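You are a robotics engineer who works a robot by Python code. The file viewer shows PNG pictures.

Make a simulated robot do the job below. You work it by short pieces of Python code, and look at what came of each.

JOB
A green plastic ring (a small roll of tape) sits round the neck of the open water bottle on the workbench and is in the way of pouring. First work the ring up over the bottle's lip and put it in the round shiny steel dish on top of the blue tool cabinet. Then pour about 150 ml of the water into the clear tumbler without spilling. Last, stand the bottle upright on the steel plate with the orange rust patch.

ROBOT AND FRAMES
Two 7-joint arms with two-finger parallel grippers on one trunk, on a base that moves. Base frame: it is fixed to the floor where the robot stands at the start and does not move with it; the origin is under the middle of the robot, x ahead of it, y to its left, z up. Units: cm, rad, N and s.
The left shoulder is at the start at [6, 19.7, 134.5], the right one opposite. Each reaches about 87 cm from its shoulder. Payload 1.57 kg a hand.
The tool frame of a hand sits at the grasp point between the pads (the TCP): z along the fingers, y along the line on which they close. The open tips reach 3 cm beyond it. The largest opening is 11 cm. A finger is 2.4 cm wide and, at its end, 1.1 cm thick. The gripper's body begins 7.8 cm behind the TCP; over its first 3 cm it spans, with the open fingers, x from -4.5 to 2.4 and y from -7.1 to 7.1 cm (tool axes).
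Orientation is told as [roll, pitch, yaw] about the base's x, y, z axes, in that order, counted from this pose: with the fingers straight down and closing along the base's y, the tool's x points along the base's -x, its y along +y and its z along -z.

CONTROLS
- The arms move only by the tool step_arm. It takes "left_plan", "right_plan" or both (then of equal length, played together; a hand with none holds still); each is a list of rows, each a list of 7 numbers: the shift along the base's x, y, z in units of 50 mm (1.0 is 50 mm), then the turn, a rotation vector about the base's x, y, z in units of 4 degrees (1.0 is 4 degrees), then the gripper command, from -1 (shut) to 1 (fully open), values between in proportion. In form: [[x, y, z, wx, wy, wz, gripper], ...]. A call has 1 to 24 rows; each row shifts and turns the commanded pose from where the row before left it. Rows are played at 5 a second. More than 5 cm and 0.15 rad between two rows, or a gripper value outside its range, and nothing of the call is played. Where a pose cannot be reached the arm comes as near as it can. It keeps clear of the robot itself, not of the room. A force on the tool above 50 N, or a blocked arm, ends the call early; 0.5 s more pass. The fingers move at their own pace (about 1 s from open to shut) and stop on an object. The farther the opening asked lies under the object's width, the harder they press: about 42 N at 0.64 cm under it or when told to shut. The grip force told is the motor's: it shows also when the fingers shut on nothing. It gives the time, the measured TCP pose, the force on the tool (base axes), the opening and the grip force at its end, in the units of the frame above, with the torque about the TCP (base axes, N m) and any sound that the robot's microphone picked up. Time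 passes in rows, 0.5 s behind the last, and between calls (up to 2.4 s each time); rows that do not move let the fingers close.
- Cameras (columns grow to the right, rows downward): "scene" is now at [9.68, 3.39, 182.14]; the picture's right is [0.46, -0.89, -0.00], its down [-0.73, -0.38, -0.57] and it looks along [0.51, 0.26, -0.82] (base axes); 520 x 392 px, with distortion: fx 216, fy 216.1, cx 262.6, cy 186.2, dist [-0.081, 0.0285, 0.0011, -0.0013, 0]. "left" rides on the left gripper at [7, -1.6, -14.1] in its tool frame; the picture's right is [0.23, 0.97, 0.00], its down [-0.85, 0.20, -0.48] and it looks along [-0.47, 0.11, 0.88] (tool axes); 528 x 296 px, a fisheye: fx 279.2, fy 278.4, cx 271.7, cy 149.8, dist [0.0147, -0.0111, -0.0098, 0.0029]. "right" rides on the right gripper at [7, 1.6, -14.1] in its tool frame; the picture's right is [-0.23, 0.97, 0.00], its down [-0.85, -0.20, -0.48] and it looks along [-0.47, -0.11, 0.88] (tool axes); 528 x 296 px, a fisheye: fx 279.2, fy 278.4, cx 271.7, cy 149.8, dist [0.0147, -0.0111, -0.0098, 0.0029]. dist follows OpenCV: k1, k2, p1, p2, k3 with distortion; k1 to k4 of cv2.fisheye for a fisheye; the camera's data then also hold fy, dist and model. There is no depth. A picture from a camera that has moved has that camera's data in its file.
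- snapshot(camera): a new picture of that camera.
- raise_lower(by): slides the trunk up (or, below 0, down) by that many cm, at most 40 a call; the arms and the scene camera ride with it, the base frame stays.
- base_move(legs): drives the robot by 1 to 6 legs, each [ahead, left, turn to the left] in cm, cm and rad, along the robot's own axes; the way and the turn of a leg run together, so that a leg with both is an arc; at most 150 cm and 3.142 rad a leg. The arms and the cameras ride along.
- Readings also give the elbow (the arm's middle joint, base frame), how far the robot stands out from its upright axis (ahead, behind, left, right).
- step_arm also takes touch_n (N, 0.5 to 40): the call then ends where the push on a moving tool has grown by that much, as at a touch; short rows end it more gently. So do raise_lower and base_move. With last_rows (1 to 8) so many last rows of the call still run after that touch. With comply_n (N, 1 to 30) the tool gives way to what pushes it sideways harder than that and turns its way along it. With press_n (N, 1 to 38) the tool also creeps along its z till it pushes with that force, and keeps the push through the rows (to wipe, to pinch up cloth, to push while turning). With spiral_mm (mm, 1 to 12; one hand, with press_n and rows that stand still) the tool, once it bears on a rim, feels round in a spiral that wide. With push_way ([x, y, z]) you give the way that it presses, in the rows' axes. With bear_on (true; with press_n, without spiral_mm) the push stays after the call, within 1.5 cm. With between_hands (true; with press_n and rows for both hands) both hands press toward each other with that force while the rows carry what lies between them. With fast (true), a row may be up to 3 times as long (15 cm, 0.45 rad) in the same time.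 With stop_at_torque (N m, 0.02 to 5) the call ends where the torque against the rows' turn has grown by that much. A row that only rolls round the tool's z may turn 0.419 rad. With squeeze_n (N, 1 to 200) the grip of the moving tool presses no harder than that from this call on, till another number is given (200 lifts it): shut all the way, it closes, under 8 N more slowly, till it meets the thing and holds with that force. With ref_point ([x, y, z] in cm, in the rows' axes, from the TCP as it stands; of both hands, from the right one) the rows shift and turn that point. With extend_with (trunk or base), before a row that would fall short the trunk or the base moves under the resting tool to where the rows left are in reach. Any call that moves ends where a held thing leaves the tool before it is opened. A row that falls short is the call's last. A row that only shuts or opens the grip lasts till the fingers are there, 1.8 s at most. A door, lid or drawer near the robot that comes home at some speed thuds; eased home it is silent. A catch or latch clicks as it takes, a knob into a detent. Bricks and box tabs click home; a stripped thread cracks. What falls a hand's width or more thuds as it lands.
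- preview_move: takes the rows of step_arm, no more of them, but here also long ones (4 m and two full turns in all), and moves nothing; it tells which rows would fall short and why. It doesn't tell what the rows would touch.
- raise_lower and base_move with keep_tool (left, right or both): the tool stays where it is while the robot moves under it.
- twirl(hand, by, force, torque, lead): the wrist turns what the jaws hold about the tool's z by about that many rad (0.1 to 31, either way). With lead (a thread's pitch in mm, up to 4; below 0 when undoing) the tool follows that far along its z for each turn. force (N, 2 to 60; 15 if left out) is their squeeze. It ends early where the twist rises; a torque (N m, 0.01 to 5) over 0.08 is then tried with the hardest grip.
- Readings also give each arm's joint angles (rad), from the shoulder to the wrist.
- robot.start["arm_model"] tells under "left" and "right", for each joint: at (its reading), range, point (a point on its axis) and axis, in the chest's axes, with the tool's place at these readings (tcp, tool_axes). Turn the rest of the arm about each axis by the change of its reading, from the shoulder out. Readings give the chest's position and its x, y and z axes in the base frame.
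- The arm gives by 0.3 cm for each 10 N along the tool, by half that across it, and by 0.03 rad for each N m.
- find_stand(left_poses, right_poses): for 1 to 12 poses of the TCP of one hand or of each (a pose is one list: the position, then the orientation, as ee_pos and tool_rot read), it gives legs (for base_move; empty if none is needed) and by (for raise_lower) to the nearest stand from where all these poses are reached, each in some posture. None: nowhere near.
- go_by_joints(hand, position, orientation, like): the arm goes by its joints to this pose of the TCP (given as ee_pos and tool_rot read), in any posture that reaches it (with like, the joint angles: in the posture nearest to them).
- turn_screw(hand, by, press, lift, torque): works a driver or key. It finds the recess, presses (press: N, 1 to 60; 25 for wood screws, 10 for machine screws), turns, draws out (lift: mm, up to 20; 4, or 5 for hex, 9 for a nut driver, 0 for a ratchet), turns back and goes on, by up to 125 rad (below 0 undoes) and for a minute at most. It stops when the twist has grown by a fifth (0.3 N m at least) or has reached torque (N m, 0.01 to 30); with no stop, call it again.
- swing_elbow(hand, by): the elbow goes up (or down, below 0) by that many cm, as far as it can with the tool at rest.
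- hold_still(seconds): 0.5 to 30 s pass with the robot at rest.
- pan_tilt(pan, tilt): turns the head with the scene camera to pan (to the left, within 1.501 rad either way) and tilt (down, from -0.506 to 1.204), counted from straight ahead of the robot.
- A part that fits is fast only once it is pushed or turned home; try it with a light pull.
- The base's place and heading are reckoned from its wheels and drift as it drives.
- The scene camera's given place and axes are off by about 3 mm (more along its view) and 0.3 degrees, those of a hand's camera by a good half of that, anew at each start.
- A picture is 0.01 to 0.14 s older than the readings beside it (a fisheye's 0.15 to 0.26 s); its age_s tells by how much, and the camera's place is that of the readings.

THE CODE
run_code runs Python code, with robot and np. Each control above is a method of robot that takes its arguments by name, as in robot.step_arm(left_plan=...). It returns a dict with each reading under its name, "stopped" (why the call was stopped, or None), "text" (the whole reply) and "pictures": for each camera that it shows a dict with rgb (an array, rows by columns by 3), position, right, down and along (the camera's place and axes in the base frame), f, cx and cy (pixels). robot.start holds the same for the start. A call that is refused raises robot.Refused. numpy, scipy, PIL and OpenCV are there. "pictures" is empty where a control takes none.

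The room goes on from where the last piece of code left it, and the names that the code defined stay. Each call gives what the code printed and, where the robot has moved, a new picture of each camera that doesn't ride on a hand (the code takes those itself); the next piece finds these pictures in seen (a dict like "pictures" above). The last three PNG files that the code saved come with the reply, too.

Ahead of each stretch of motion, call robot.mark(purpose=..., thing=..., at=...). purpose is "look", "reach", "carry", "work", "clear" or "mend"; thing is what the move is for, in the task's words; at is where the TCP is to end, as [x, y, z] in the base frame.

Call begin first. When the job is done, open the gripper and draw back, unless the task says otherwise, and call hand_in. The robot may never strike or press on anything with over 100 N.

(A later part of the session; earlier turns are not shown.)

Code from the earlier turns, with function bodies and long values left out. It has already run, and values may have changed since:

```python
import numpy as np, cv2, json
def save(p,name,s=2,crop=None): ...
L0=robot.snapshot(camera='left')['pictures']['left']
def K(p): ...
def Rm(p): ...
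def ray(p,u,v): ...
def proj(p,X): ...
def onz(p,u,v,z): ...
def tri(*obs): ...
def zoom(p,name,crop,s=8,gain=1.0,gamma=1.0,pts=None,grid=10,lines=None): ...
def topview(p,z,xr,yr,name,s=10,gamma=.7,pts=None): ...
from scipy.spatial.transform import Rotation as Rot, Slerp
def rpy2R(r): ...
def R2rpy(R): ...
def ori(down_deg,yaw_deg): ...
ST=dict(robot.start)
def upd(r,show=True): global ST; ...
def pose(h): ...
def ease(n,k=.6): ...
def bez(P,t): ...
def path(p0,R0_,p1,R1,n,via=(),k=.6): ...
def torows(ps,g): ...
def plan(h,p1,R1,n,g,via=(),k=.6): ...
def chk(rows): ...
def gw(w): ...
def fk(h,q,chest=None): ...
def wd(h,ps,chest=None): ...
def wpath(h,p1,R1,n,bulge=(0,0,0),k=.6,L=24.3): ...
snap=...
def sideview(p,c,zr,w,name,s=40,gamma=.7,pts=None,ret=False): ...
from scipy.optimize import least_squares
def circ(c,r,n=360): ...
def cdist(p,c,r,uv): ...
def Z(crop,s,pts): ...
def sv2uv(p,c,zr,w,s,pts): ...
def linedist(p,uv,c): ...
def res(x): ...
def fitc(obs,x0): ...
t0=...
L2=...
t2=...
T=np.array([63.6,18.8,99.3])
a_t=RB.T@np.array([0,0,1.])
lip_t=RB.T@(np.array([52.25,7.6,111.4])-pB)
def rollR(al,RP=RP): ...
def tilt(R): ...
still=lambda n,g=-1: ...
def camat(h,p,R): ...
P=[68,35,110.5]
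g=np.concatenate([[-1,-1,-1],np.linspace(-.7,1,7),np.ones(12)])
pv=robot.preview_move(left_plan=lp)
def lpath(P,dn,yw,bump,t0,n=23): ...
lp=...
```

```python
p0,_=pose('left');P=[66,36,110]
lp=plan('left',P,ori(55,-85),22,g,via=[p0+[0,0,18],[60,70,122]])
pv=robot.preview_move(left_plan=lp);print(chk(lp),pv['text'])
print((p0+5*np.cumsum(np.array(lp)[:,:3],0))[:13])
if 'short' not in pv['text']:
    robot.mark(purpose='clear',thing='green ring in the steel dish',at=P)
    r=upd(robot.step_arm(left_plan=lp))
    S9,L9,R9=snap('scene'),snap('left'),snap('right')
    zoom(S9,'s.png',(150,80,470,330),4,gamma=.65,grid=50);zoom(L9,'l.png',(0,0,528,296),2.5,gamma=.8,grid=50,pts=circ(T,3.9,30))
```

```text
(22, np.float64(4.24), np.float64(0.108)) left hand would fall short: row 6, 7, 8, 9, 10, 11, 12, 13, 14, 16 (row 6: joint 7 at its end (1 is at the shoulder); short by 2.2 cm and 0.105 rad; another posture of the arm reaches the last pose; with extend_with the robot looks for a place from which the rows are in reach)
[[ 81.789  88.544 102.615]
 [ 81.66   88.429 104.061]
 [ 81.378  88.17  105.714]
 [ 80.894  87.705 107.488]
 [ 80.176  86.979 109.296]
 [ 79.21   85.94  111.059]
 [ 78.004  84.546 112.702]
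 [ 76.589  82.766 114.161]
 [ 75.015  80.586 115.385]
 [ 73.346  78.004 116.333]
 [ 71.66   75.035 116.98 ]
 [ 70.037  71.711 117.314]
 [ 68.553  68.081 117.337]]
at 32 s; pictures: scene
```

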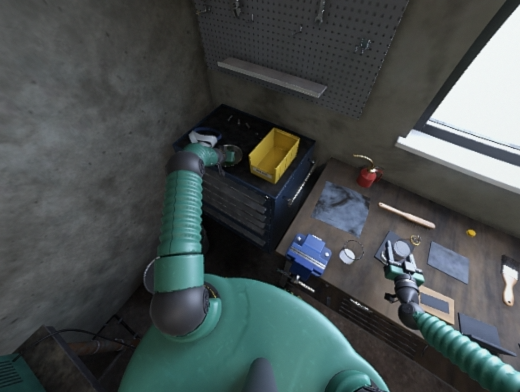

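```python
def ik(h,p,R,q0,w=0.5):
    def f(q):
        pp_,RR_,_=fk(h,q);return np.concatenate([pp_-p,30*Rot.from_matrix(RR_@R.T).as_rotvec(),w*(q-q0)*np.array([1,1,3,1,.3,.3,.3])])
    return least_squares(f,q0).x
q0=np.array(ST['left_joint angles']);p0,R0_=pose('left')
qe=ik('left',np.array([67,35.5,110.5]),ori(53,-86),np.array([0,.8,0,1.8,1.8,1.1,-2.6]),.05);print(qe)
off=p0-fk('left',q0)[0]
def jpath(n=22):
    s=ease(n);ps=[(p0,R0_)];q=q0.copy()
    for t in s[1:]:
        P=bez([p0,[80.5,88,120],[60,70,123],[67,35.5,110.5]],t);qq=q0+(qe-q0)*t
        def f(x):
            q=qq.copy();q[[0,1,3]]=x;return fk('left',q)[0]+off*(1-t)-P
        qq[[0,1,3]]=least_squares(f,q[[0,1,3]]).x;q=qq
        ps.append((P,Rot.from_matrix(fk('left',q)[1]).as_matrix()))
    return ps
ps=jpath();lp=torows(ps,g);print(chk(lp))
for P_,R_ in ps[::2]: print(P_,R_[:,2],R_[:,1])
for i in range(3): print(robot.preview_move(left_plan=lp)['text'])
```

```text
[-0.094  0.845 -0.002  1.656  0.979  0.8   -2.172]
(22, np.float64(4.24), np.float64(0.139))
[ 81.82  88.57 101.46] [ 0.669  0.239 -0.704] [-0.335  0.942  0.001]
[ 81.481  88.352 104.142] [ 0.685  0.226 -0.693] [-0.294  0.956  0.021]
[ 80.517  87.541 107.685] [ 0.704  0.191 -0.684] [-0.219  0.975  0.047]
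[ 78.692  85.706 111.392] [ 0.717  0.137 -0.683] [-0.119  0.99   0.074]
[ 76.037  82.496 114.633] [ 0.718  0.06  -0.693] [0.006 0.996 0.093]
[ 72.886  77.725 116.925] [ 0.699 -0.042 -0.714] [0.157 0.983 0.096]
[ 69.781  71.438 117.991] [ 0.651 -0.17  -0.739] [0.335 0.939 0.079]
[ 67.3    63.932 117.78 ] [ 0.561 -0.318 -0.764] [0.536 0.843 0.043]
[ 65.864  55.753 116.476] [ 0.422 -0.459 -0.782] [0.736 0.677 0.   ]
[ 65.573  47.664 114.461] [ 0.259 -0.555 -0.791] [ 0.891  0.453 -0.027]
[ 66.146  40.584 112.27 ] [ 0.122 -0.594 -0.795] [ 0.973  0.231 -0.023]
[ 67.   35.5 110.5] [ 0.042 -0.6   -0.799] [0.998 0.07  0.   ]
every row is in reach
every row is in reach
every row is in reach
at 32 s; pictures: scene
```

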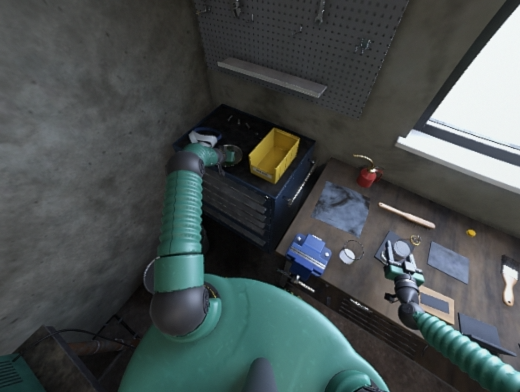

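```python
robot.mark(purpose='clear',thing='green ring in the steel dish',at=[67,35.5,110.5])
r=upd(robot.step_arm(left_plan=lp))
S9,L9,R9=snap('scene'),snap('left'),snap('right')
zoom(S9,'s.png',(150,80,470,330),4,gamma=.65,grid=50);zoom(L9,'l.png',(0,0,528,296),2.5,gamma=.8,grid=50,pts=circ(T,3.9,30))
```

```text
t: 37.6
left_ee_pos: [66.89, 35.43, 110.45]
left_tool_rot: [-0.009, -0.642, -1.487]
left_contact_force: [0.5, -0.1, -1.3]
left_moment: [0.02, 0.02, 0.0]
left_gripper_width: 11.01
left_finger_force: 0.1
left_joint angles: [0.105, 0.848, 0.26, 1.676, 0.747, 0.682, -2.026]
left_elbow: [44.6, 56.07, 152.59]
right_ee_pos: [68.52, 3.75, 103.51]
right_tool_rot: [0.006, -1.225, 0.129]
right_contact_force: [0.4, -0.3, -3.6]
right_moment: [-0.02, 0.05, -0.03]
right_gripper_width: 6.12
right_finger_force: 19.3
right_joint angles: [1.267, 1.478, 0.714, 2.073, -0.731, -0.787, -0.798]
right_elbow: [30.32, -14.02, 134.76]
left joints allow a turn about the tool's z of: [2.269, -5.236]
trunk travel left (down, up): [-84.0, 15.0]
robot x, y, heading: [13.01, 34.54, -0.002]
stands out: [61.0, 29.0, 26.9, 56.6]
chest position: [13.45, 34.54, 134.34]
chest axes: [[1.0, -0.004, -0.0028], [0.004, 1.0, 0.0015], [0.0028, -0.0015, 1.0]]
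head pan, tilt: [0.48, 0.962]
at 38 s; pictures: scene, s.png, l.png
```

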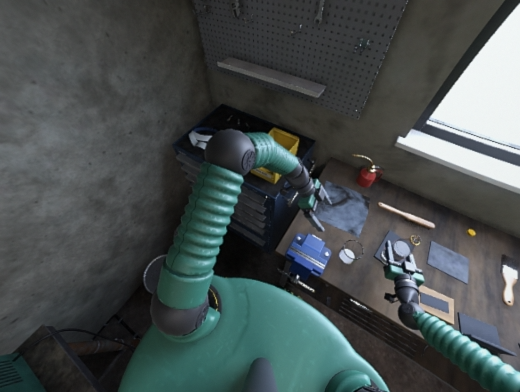

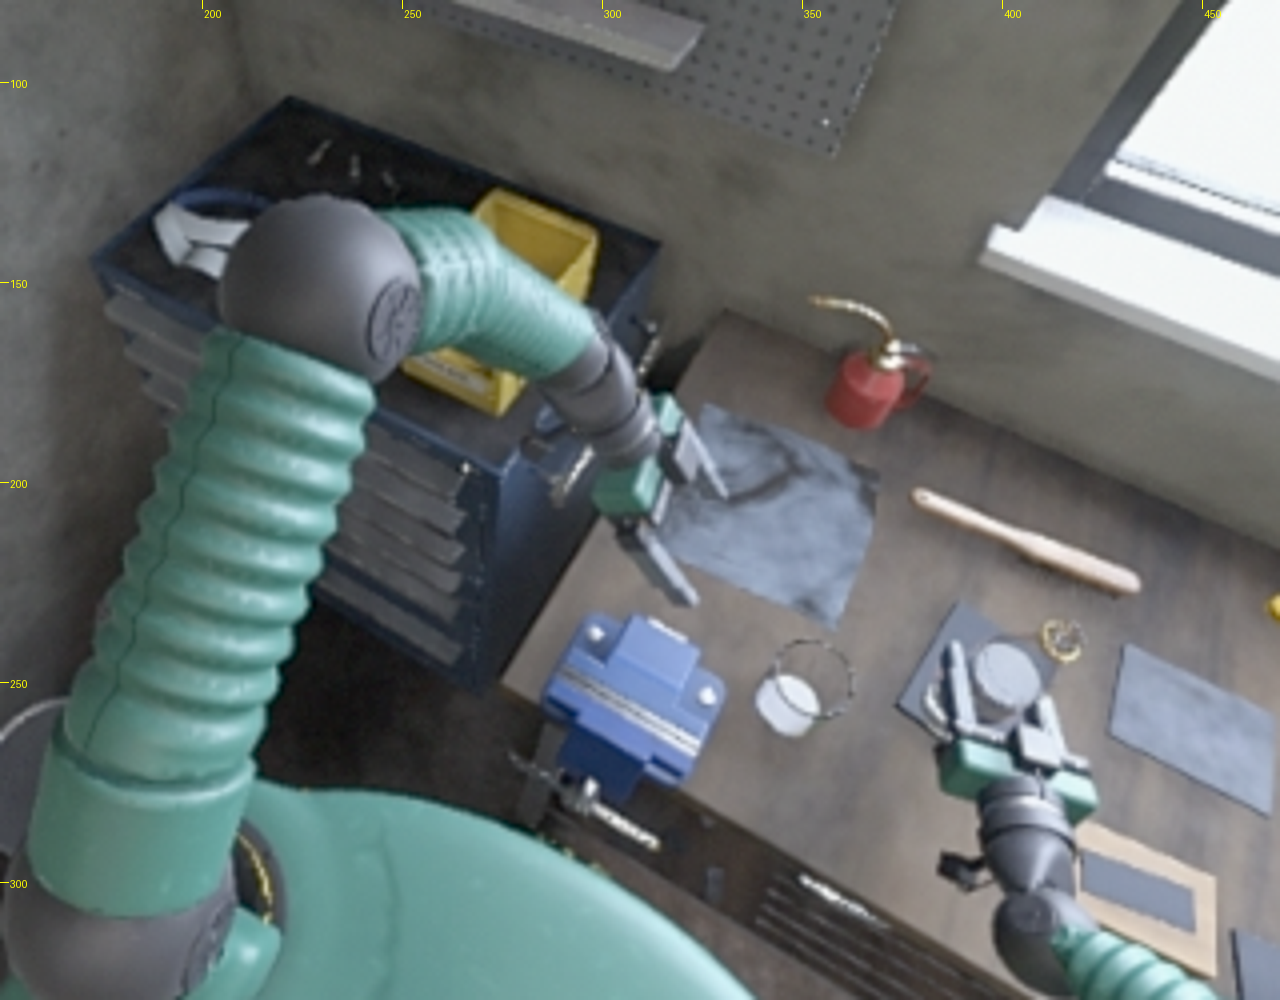

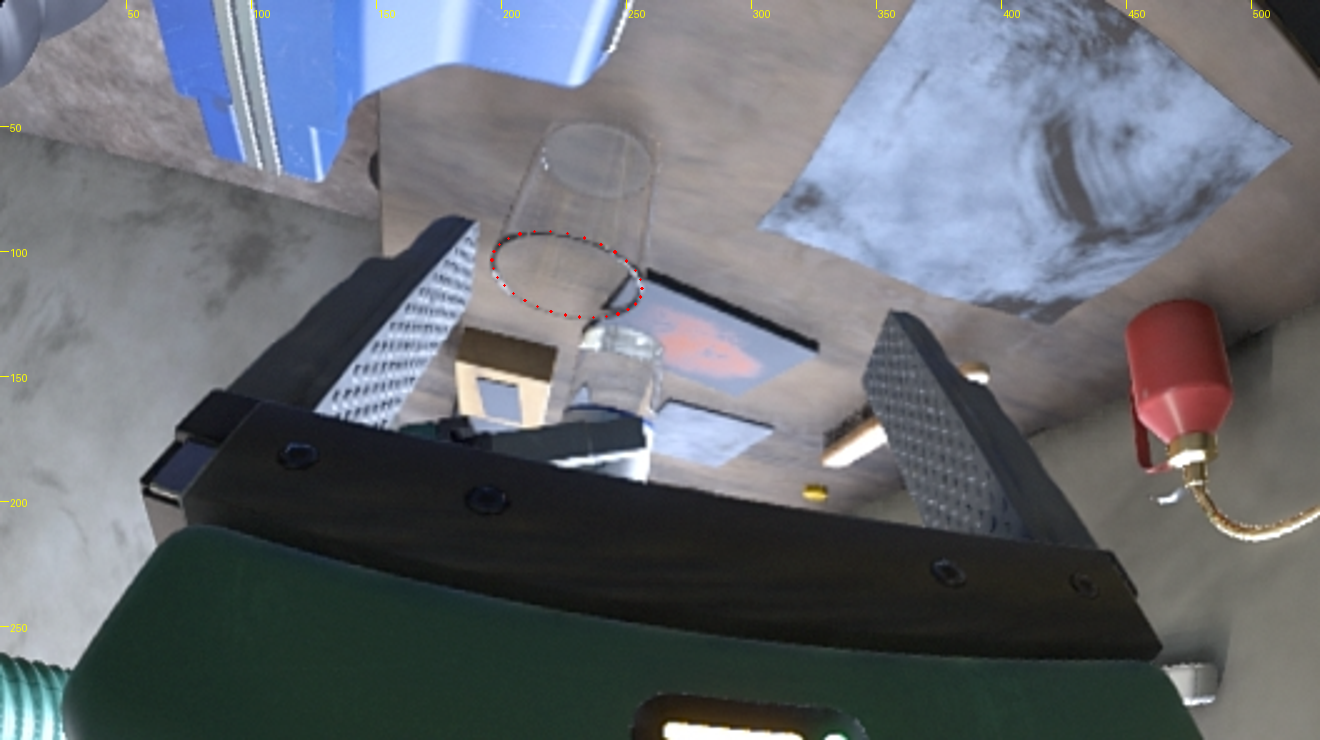

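```python
robot.mark(purpose='look',thing='water bottle (its weight before pouring)',at=list(ST['right_ee_pos']))
r=upd(robot.hold_still(seconds=3),False);print({k:v for k,v in r.items() if 'force' in k or 'moment' in k or k=='t'})
L9=snap('left');S9=snap('scene')
zoom(L9,'a.png',(185,40,280,135),11,gamma=1.3,gain=1.3)
zoom(L2,'b.png',(400,0,510,110),9,gamma=1.5,gain=1.35)
```

```text
{'t': 40.6, 'left_contact_force': [0.5, 0.1, 0.7], 'left_mean force': [-0.04, 0.09, -0.03], 'left_moment': [-0.02, -0.02, 0.02], 'left_finger_force': 0.1, 'right_contact_force': [-0.3, -0.6, -4.0], 'right_mean force': [0.04, -0.08, -3.54], 'right_moment': [-0.01, 0.01, 0.03], 'right_finger_force': 19.5}
at 41 s; pictures: scene, a.png, b.png
```

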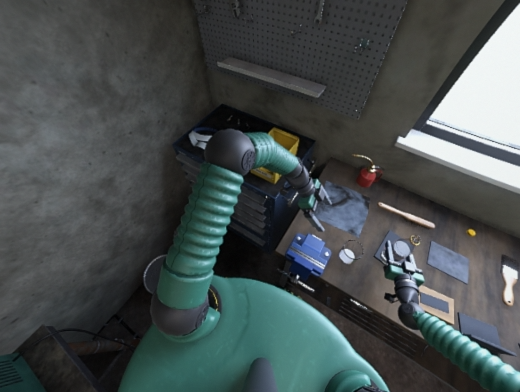

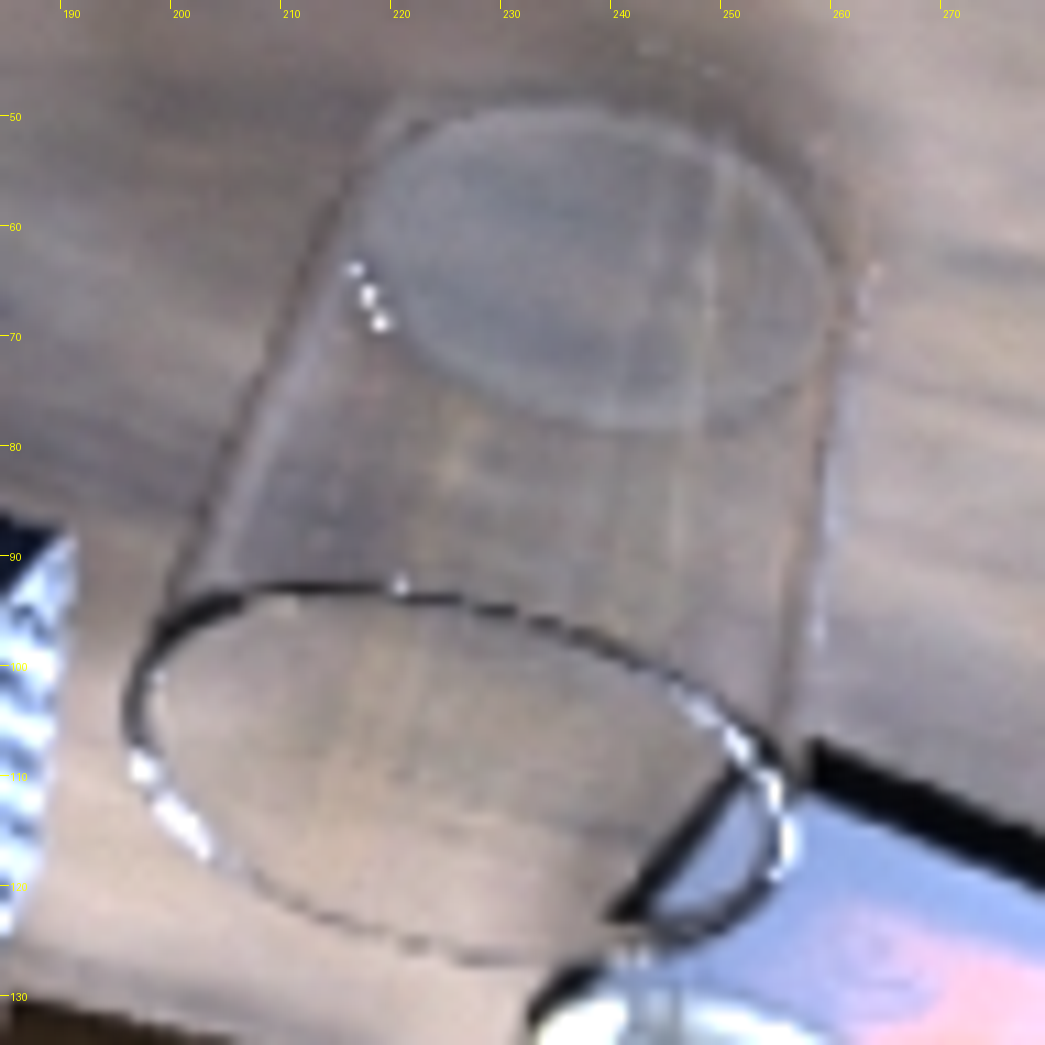

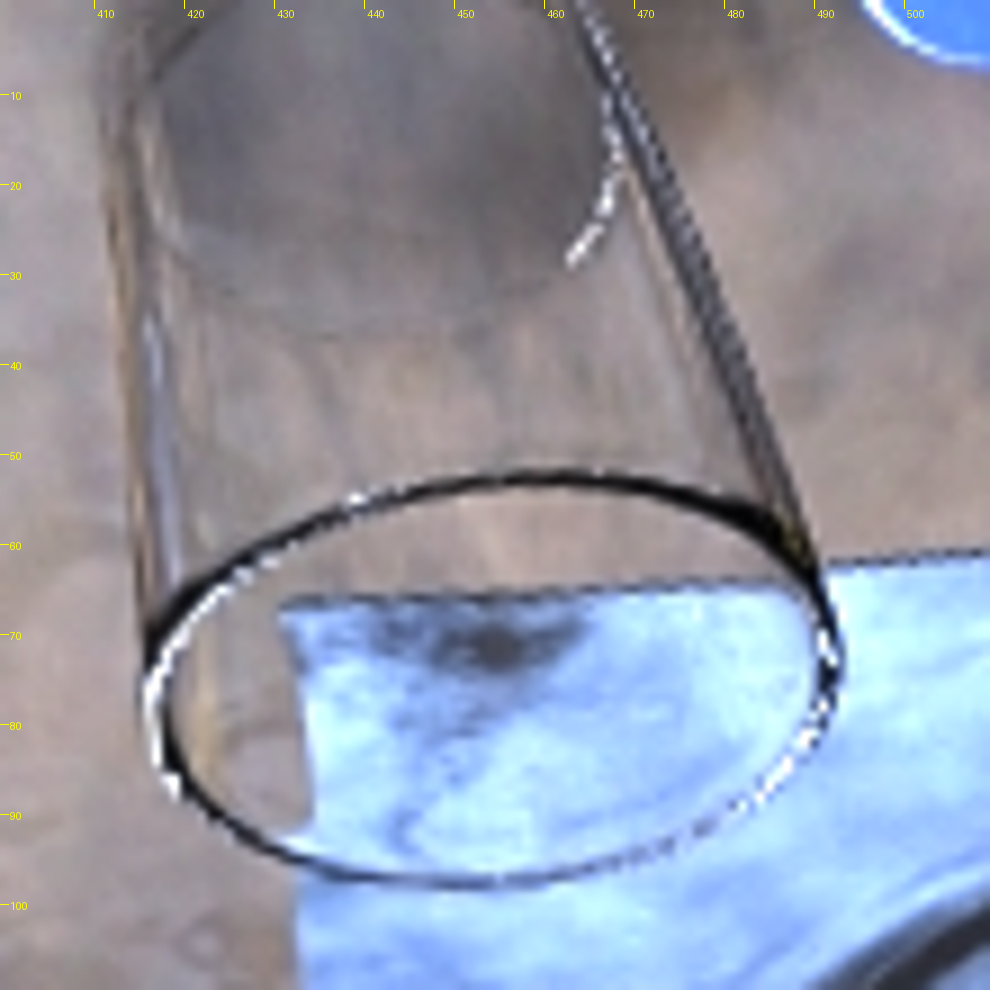

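```python
t9=Z((185,40),11,[(135,720),(170,635),(240,598),(330,588),(500,608),(640,662),(740,745),(788,840),(740,915),(640,958),(490,962),(320,915),(190,830),(143,770)])
x,e=fitc([(L9,t9),(L0,t0),(L2,t2)],[63.6,18.8,99.3,3.9]);print(x,e)
o=least_squares(lambda y:cdist(L9,[y[0],y[1],99.3],y[2],t9),[63.6,18.8,3.9],diff_step=1e-4);print(o.x,np.abs(o.fun).max());T9=o.x
f9=Z((185,40),11,[(362,240),(385,170),(460,120),(560,104),(700,135),(790,205),(835,300),(800,385),(730,425),(640,432),(510,405),(410,340)])
o=least_squares(lambda y:cdist(L9,[T9[0],T9[1],y[0]],y[1],f9),[91,3.1],diff_step=1e-4);print(o.x,o.fun)
sideview(L9,T9,(86,104),6,'a.png',50,gamma=1);sideview(L2,[63.65,18.78],(86,104),6,'b.png',50,gamma=1)
# bottle model
zs=[0,.3,13.3,14.5,17.3,18.7,21.4];rs_=[2.6,3.1,3.1,2.75,1.7,1.15,1.1]
gx=np.arange(-3.2,3.2,.04)+.02;gz=np.arange(0,21.4,.04)+.02
XX,ZZ=np.meshgrid(gx,gz);W=2*np.sqrt(np.maximum(np.interp(ZZ,zs,rs_)**2-XX**2,0))*.04*.04
print('total',W.sum(),'now',W[ZZ<11.5].sum())
def keep(th,head=0):
    t=np.radians(th);H=ZZ*np.cos(t)-XX*np.sin(t);return W[H<21.4*np.cos(t)-1.1*np.sin(t)+head].sum()
print([(th,round(keep(th)),round(keep(th,.3))) for th in range(64,94,2)])
```

```text
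[63.526 18.748 99.375  3.874] 1.16
[63.552 18.543  3.903] 0.49526723912262616
[91.155  3.16 ] [ 0.072  0.078  0.096 -0.093 -0.304  0.165  0.099 -0.052 -0.245  0.1    0.007 -0.022]
total 496.371449439047 now 345.02725219879284
[(64, 482, 488), (66, 477, 484), (68, 470, 480), (70, 462, 473), (72, 451, 464), (74, 437, 452), (76, 418, 437), (78, 392, 416), (80, 357, 385), (82, 314, 345), (84, 268, 301), (86, 222, 254), (88, 175, 207), (90, 132, 160), (92, 88, 116)]
at 41 s; pictures: a.png, b.png
```

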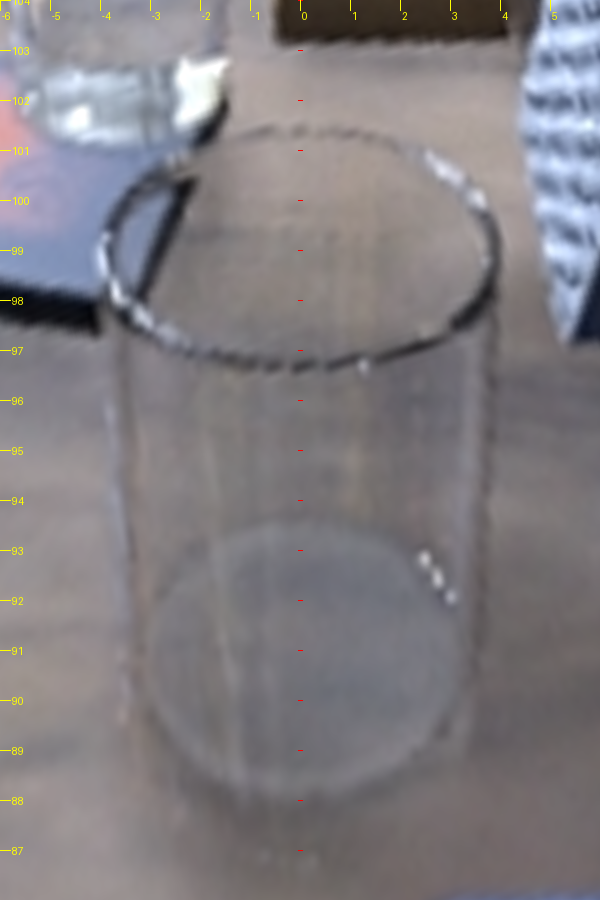

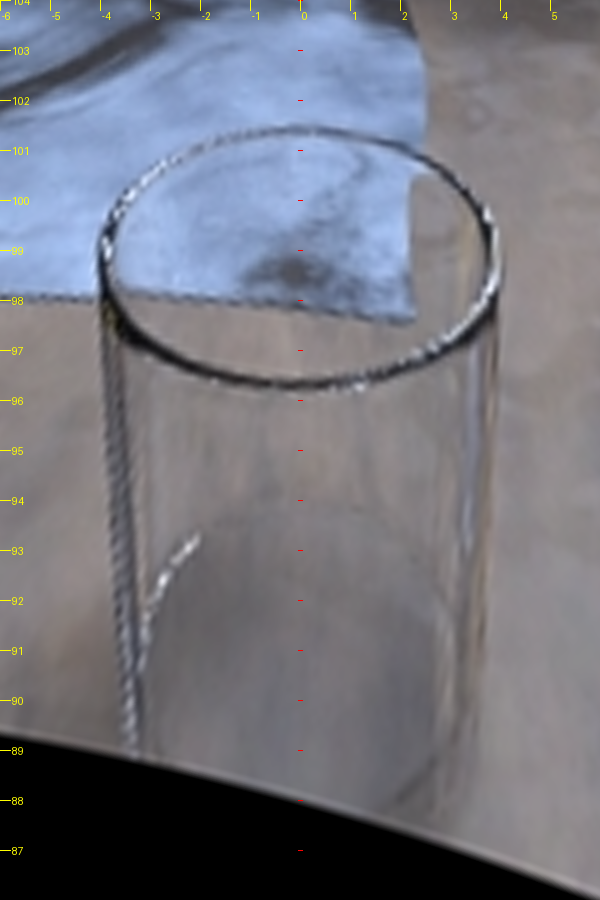

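```python
from scipy.optimize import brentq
T=np.array([63.55,18.65,99.3])
def vol(z): 
    h=z-91.12;r0=3.2;r1=r0+.071*h;return np.pi*h*(r0*r0+r0*r1+r1*r1)/3
def alpha(th): return brentq(lambda a:tilt(rollR(a))-th,2,130)
def pourpose(th):
    R=rollR(alpha(th));a=R@a_t;h=np.array([a[0],a[1],0]);h/=np.linalg.norm(h)
    lip=T-h*np.interp(th,[60,73,79,90],[2.2,1.0,.8,.8]);lip[2]=np.interp(th,[60,73,80,85,90],[106.3,103.7,102.6,102.2,102.0])
    return lip-R@lip_t,R
def bottlepts(p,R):
    a=R@a_t;e1=R[:,1];e2=np.cross(a,e1);lip=p+R@lip_t;out=[]
    for z in np.arange(0,21.5,.4):
        r=np.interp(z,[0,13.3,14.5,17.3,18.7,19.3,19.4,20.3,20.4,21.4],[3.25,3.25,2.85,1.85,1.3,1.3,1.7,1.7,1.4,1.35])
        for an in np.linspace(0,2*np.pi,24,endpoint=False): out.append(lip-(21.4-z)*a+r*(np.cos(an)*e1+np.sin(an)*e2))
    return np.array(out)
def clear(p,R):
    P=bottlepts(p,R);G=np.array([p+R@np.array([x,y,z]) for x in np.linspace(-4.5,2.4,4) for y in np.linspace(-7.1,7.1,8) for z in (-7.8,-10.8)]+[p+R@np.array([x,y,z]) for x in (-1.2,1.2) for y in (-4.6,4.6) for z in (3,0,-4)])
    P=np.vstack([P,G]);rr=np.hypot(*(P[:,:2]-T[:2]).T)
    return round(np.hypot(rr-3.95,np.maximum(P[:,2]-99.35,0)).min(),2),round(P[:,2].min(),1)
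p0,R0_=pose('right');p1,R1_=pourpose(73)
ps=path(p0,R0_,p1,R1_,16,via=[[68.6,5,103]],k=.9)
for p_,R_ in ps: print(round(tilt(R_),1),p_,p_+R_@lip_t,clear(p_,R_))
for th in (77,80,85,90): print(th,pourpose(th)[0],clear(*pourpose(th)))
rp=torows(ps,-1);print(chk(rp),robot.preview_move(right_plan=torows(ps+[pourpose(t) for t in (80,85,91)],-1))['text'])
```

```text
0.3 [ 68.53   3.74 103.5 ] [ 68.603   3.647 115.89 ] (np.float64(7.44), np.float64(94.5))
1.1 [ 68.532   3.781 103.483] [ 68.569   3.949 115.873] (np.float64(7.37), np.float64(94.4))
3.6 [ 68.537   3.87  103.442] [ 68.492   4.59  115.812] (np.float64(7.24), np.float64(94.2))
7.4 [ 68.543   4.003 103.373] [ 68.362   5.519 115.669] (np.float64(7.1), np.float64(94.0))
12.1 [ 68.551   4.173 103.267] [ 68.173   6.68  115.396] (np.float64(7.0), np.float64(93.8))
17.6 [ 68.559   4.378 103.119] [ 67.918   8.009 114.948] (np.float64(7.02), np.float64(93.6))
23.7 [ 68.567   4.613 102.923] [ 67.595   9.436 114.295] (np.float64(6.71), np.float64(93.4))
30.1 [ 68.574   4.87  102.678] [ 67.21   10.887 113.424] (np.float64(6.31), np.float64(93.3))
36.7 [ 68.581   5.146 102.387] [ 66.773  12.291 112.347] (np.float64(5.77), np.float64(93.3))
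43.4 [ 68.586   5.43  102.055] [ 66.302  13.587 111.098] (np.float64(4.91), np.float64(93.3))
49.8 [ 68.59    5.715 101.695] [ 65.821  14.727 109.736] (np.float64(4.3), np.float64(93.4))
55.7 [ 68.592   5.991 101.323] [ 65.352  15.68  108.334] (np.float64(4.08), np.float64(93.6))
61.1 [ 68.593   6.248 100.958] [ 64.92   16.436 106.977] (np.float64(3.67), np.float64(93.8))
65.7 [ 68.594   6.473 100.622] [ 64.546  17.001 105.752] (np.float64(2.83), np.float64(94.0))
69.3 [ 68.594   6.655 100.342] [ 64.25   17.392 104.745] (np.float64(2.12), np.float64(94.2))
71.8 [ 68.593   6.782 100.142] [ 64.047  17.631 104.037] (np.float64(1.61), np.float64(94.3))
73.0 [ 68.593   6.842 100.046] [ 63.952  17.735 103.7  ] (np.float64(1.37), np.float64(94.3))
77 [ 68.879   6.866 100.255] (np.float64(1.11), np.float64(94.8))
80 [ 69.102   6.898 100.422] (np.float64(0.93), np.float64(95.0))
85 [ 69.514   6.94  101.097] (np.float64(0.94), np.float64(95.7))
90 [ 69.915   7.097 101.981] (np.float64(1.11), np.float64(96.5))
(16, np.float64(0.46), np.float64(0.124)) every row is in reach
at 41 s; pictures: scene
```

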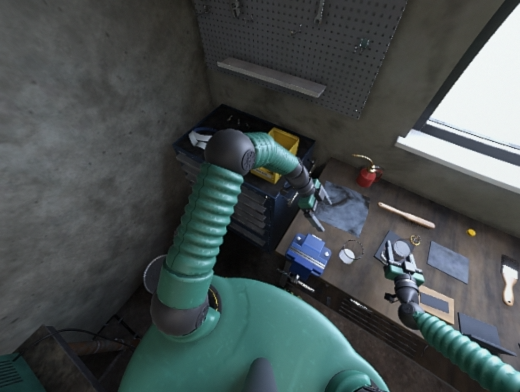

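```python
ps=path(p0,R0_,p1,R1_,18,via=[[68.6,5,103]],k=.9);rp=torows(ps,-1)
robot.mark(purpose='work',thing='pour water from the bottle into the clear tumbler',at=p1.tolist())
r=upd(robot.step_arm(right_plan=rp))
def look(levels=(95.35,)):
    global Sx,Lx,Rx
    Sx,Lx,Rx=snap('scene'),snap('left'),snap('right')
    p,R=pose('right');lip=p+R@lip_t;a=R@a_t;e1=R[:,1];e2=np.cross(a,e1)
    print('tilt',tilt(R),'lip',lip)
    lp_=np.array([lip+1.25*(np.cos(t)*e1+np.sin(t)*e2) for t in np.linspace(0,6.28,16)])
    pts=np.vstack([lp_]+[circ([T9[0],T9[1],z],3.2+.071*(z-91.12),30) for z in levels])
    sideview(Lx,T9,(87,109),9,'a.png',45,gamma=.9,pts=pts)
    zoom(Sx,'b.png',(325,220,425,290),10,gamma=.8,pts=pts)
    zoom(Rx,'c.png',(0,0,528,296),2,gamma=.8,grid=50)
look()
```

```text
t: 45.2
left_ee_pos: [66.86, 35.43, 110.49]
left_tool_rot: [-0.01, -0.642, -1.487]
left_contact_force: [0.1, 0.6, -0.2]
left_moment: [-0.02, 0.02, -0.02]
left_gripper_width: 11.01
left_finger_force: 0.1
left_joint angles: [0.105, 0.848, 0.262, 1.677, 0.749, 0.679, -2.028]
left_elbow: [44.72, 56.07, 152.42]
right_ee_pos: [68.52, 6.85, 100.02]
right_tool_rot: [-1.213, -0.186, 1.644]
right_contact_force: [-0.7, -0.1, -3.9]
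right_moment: [0.05, -0.01, -0.03]
right_gripper_width: 6.12
right_finger_force: 19.5
right_joint angles: [0.805, 1.365, 0.36, 2.026, -0.658, -1.147, -1.82]
right_elbow: [41.32, -6.51, 137.56]
right joints allow a turn about the tool's z of: [4.538, -2.269]
trunk travel left (down, up): [-84.0, 15.0]
robot x, y, heading: [13.01, 34.54, -0.002]
stands out: [60.9, 29.0, 26.9, 49.2]
chest position: [13.53, 34.52, 134.53]
chest axes: [[1.0, -0.004, -0.0031], [0.004, 1.0, 0.0013], [0.0031, -0.0013, 1.0]]
head pan, tilt: [0.48, 0.962]
tilt 72.9879871504097 lip [ 63.857  17.732 103.676]
at 46 s; pictures: scene, a.png, b.png, c.png
```

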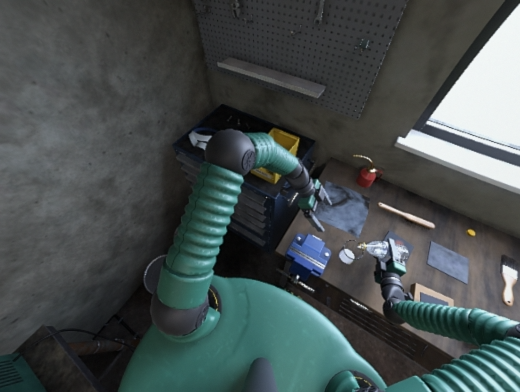

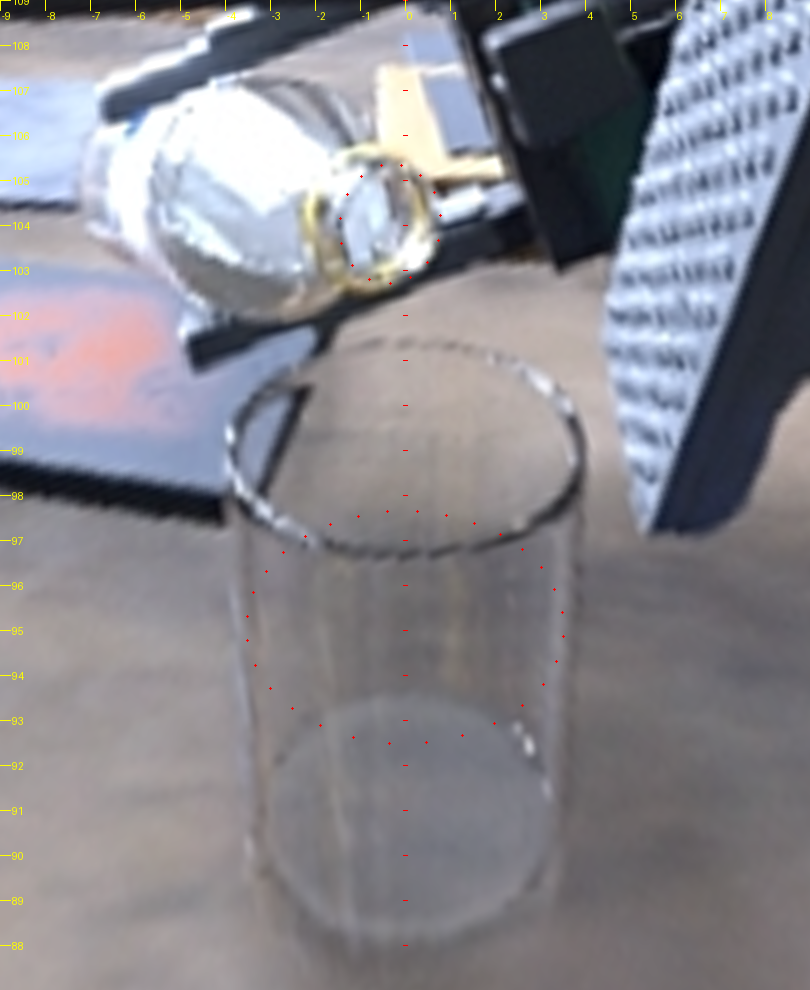

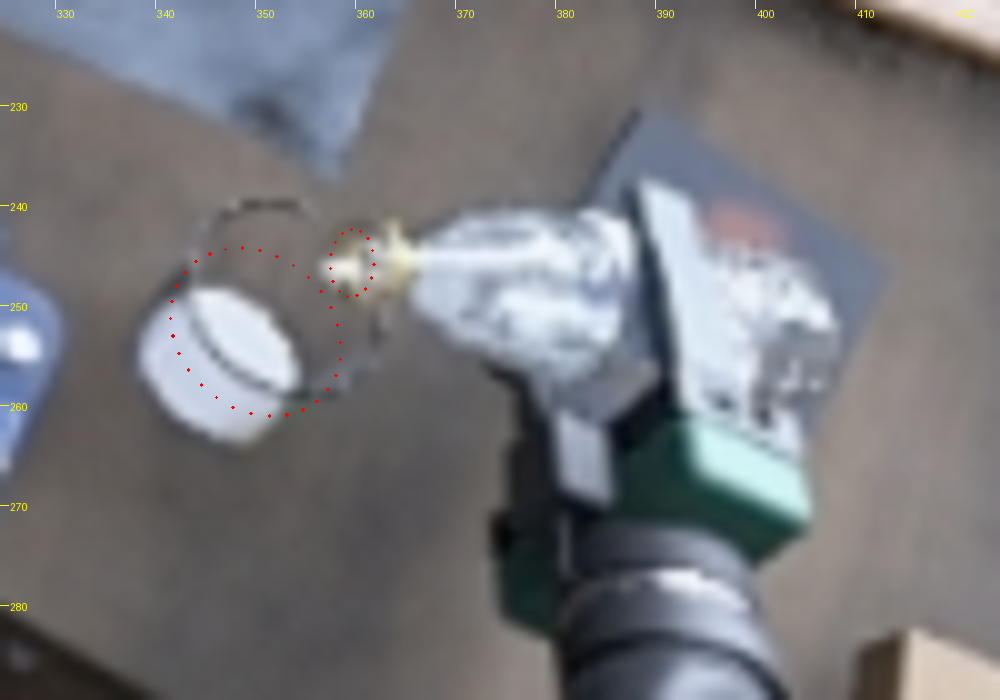

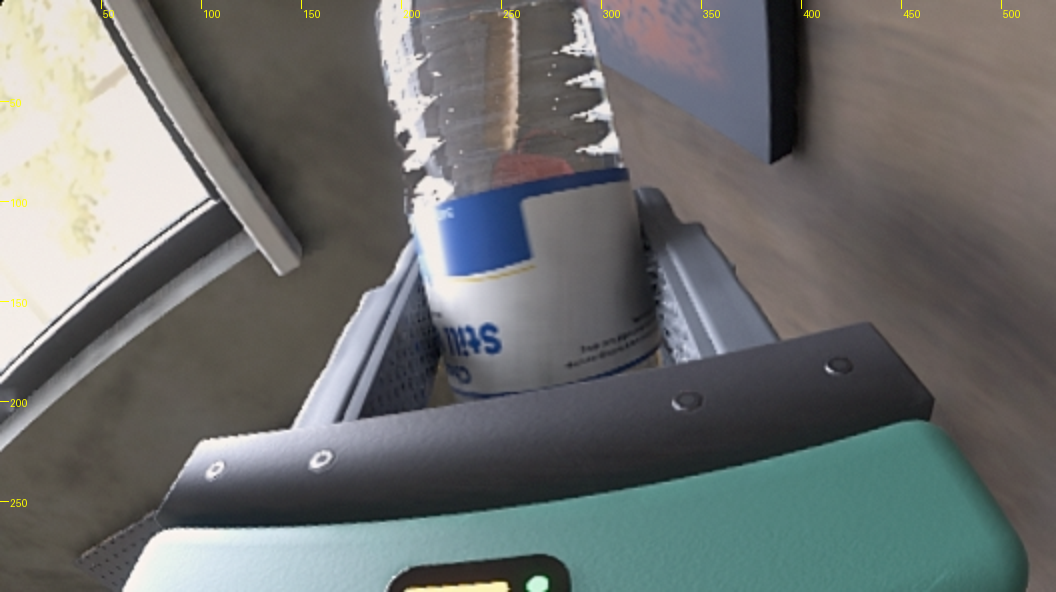

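```python
ths=[74,75.5,77,78.4,79.6,80.6,81.5,82.3,83,83.7,84.4,85]
rp=torows([pose('right')]+[pourpose(t) for t in ths],-1)+still(9)
robot.mark(purpose='work',thing='pour water from the bottle into the clear tumbler',at=pourpose(85)[0].tolist())
def brief(r): print({k:v for k,v in r.items() if k in('t','stopped') or 'sound' in k or (k.startswith('right_') and 'joint' not in k and 'elbow' not in k)})
r=upd(robot.step_arm(right_plan=rp),False);brief(r);look()
```

```text
{'stopped': None, 't': 50.1, 'right_ee_pos': [69.47, 7.03, 101.21], 'right_tool_rot': [-1.219, 0.035, 1.719], 'right_contact_force': [-0.6, -0.4, -3.1], 'right_mean force': [-0.07, 0.07, -3.36], 'right_moment': [0.03, 0.03, -0.01], 'right_gripper_width': 6.12, 'right_finger_force': 19.5}
tilt 85.05926088658977 lip [ 63.918  18.054 102.3  ]
at 51 s; pictures: scene, a.png, b.png, c.png
```

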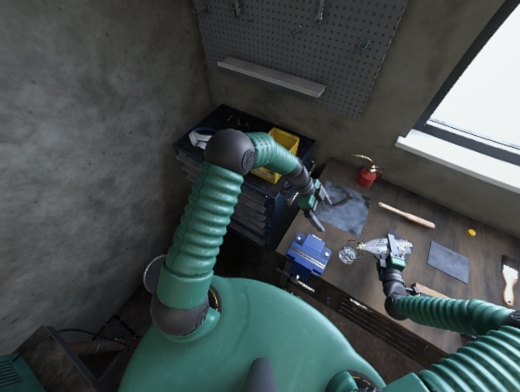

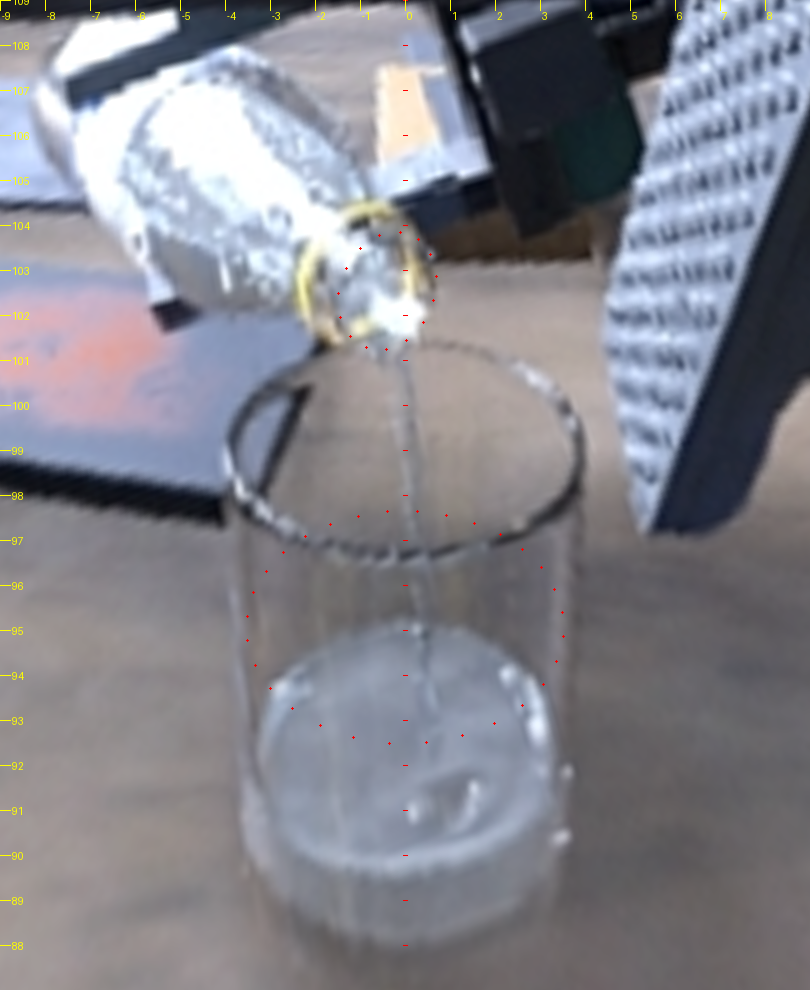

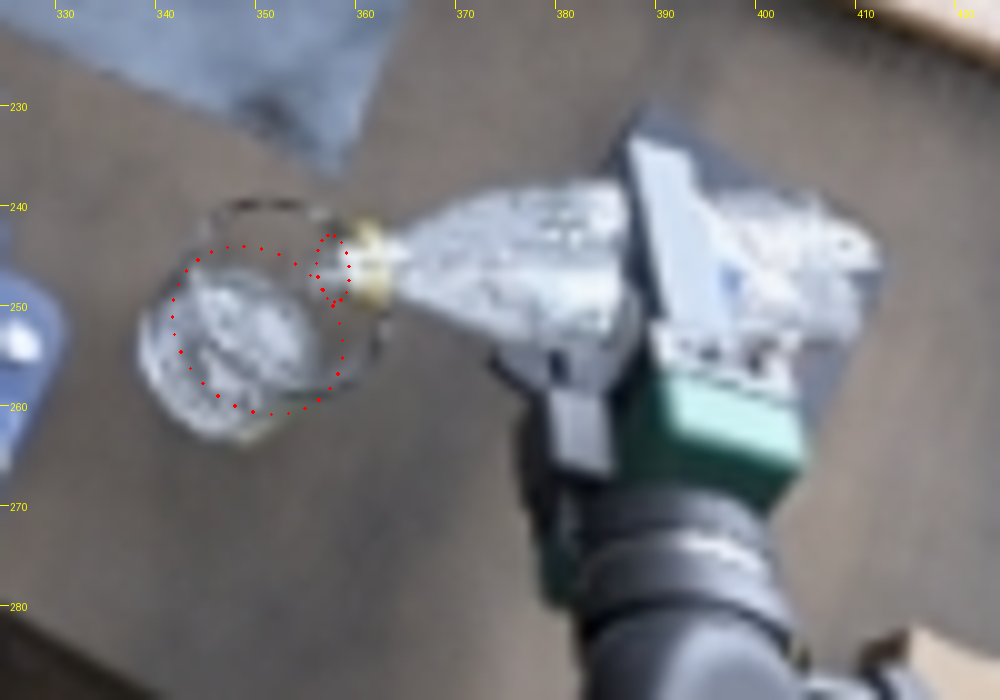

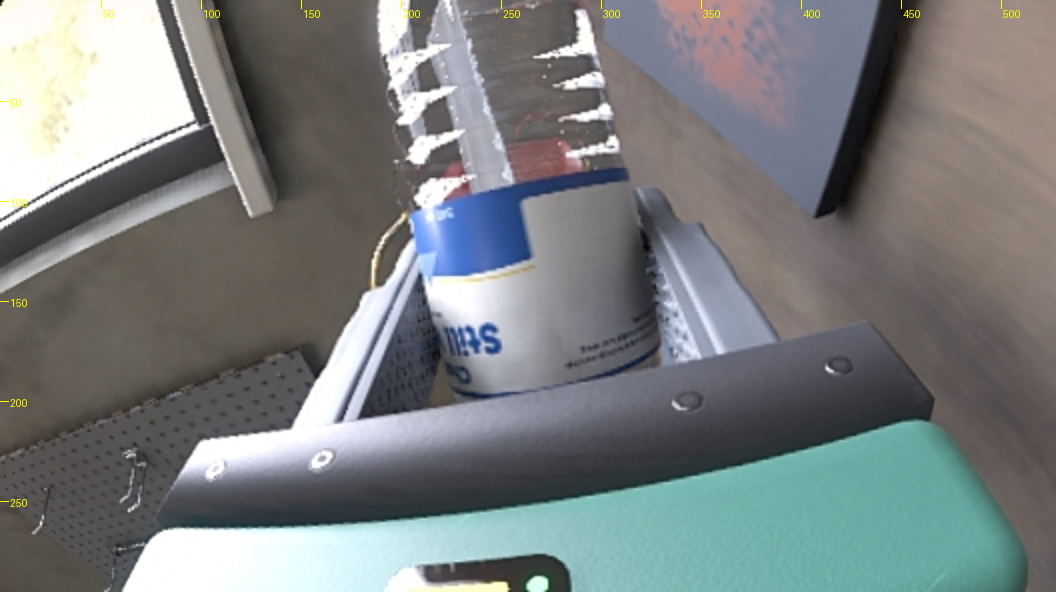

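```python
La=snap('left')
rp=torows([pose('right')]+[pourpose(t) for t in (85.6,86.2,86.7,87.1,87.4,87.7)],-1)+still(7)
r=upd(robot.step_arm(right_plan=rp),False);brief(r);look()
sideview(La,T9,(87,109),9,'c.png',45,gamma=.9)
def edges(z):
    r_=3.2+.071*(z-91.12);o=Lx['position'];D_=np.hypot(*(T9[:2]-o[:2]))
    return [round(o[2]+(z-o[2])*D_/(D_+s*r_),2) for s in (-1,1)]
for z in np.arange(92.5,96.2,.25): print(z,round(vol(z)),edges(z))
```

```text
{'stopped': None, 't': 56.0, 'right_ee_pos': [69.65, 7.1, 101.51], 'right_tool_rot': [-1.22, 0.082, 1.748], 'right_contact_force': [-0.4, -0.2, -3.4], 'right_mean force': [0.0, -0.11, -2.57], 'right_moment': [0.03, 0.01, 0.05], 'right_gripper_width': 6.12, 'right_finger_force': 19.5}
tilt 87.62620155071491 lip [ 63.772  17.995 102.044]
92.5 46 [np.float64(89.47), np.float64(94.94)]
92.75 54 [np.float64(89.73), np.float64(95.18)]
93.0 63 [np.float64(89.99), np.float64(95.42)]
93.25 72 [np.float64(90.26), np.float64(95.66)]
93.5 81 [np.float64(90.52), np.float64(95.89)]
93.75 90 [np.float64(90.78), np.float64(96.13)]
94.0 99 [np.float64(91.05), np.float64(96.37)]
94.25 108 [np.float64(91.31), np.float64(96.6)]
94.5 117 [np.float64(91.57), np.float64(96.84)]
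94.75 126 [np.float64(91.84), np.float64(97.07)]
95.0 136 [np.float64(92.1), np.float64(97.31)]
95.25 145 [np.float64(92.37), np.float64(97.54)]
95.5 155 [np.float64(92.63), np.float64(97.78)]
95.75 165 [np.float64(92.9), np.float64(98.01)]
96.0 175 [np.float64(93.17), np.float64(98.25)]
at 56 s; pictures: scene, a.png, b.png, c.png
```

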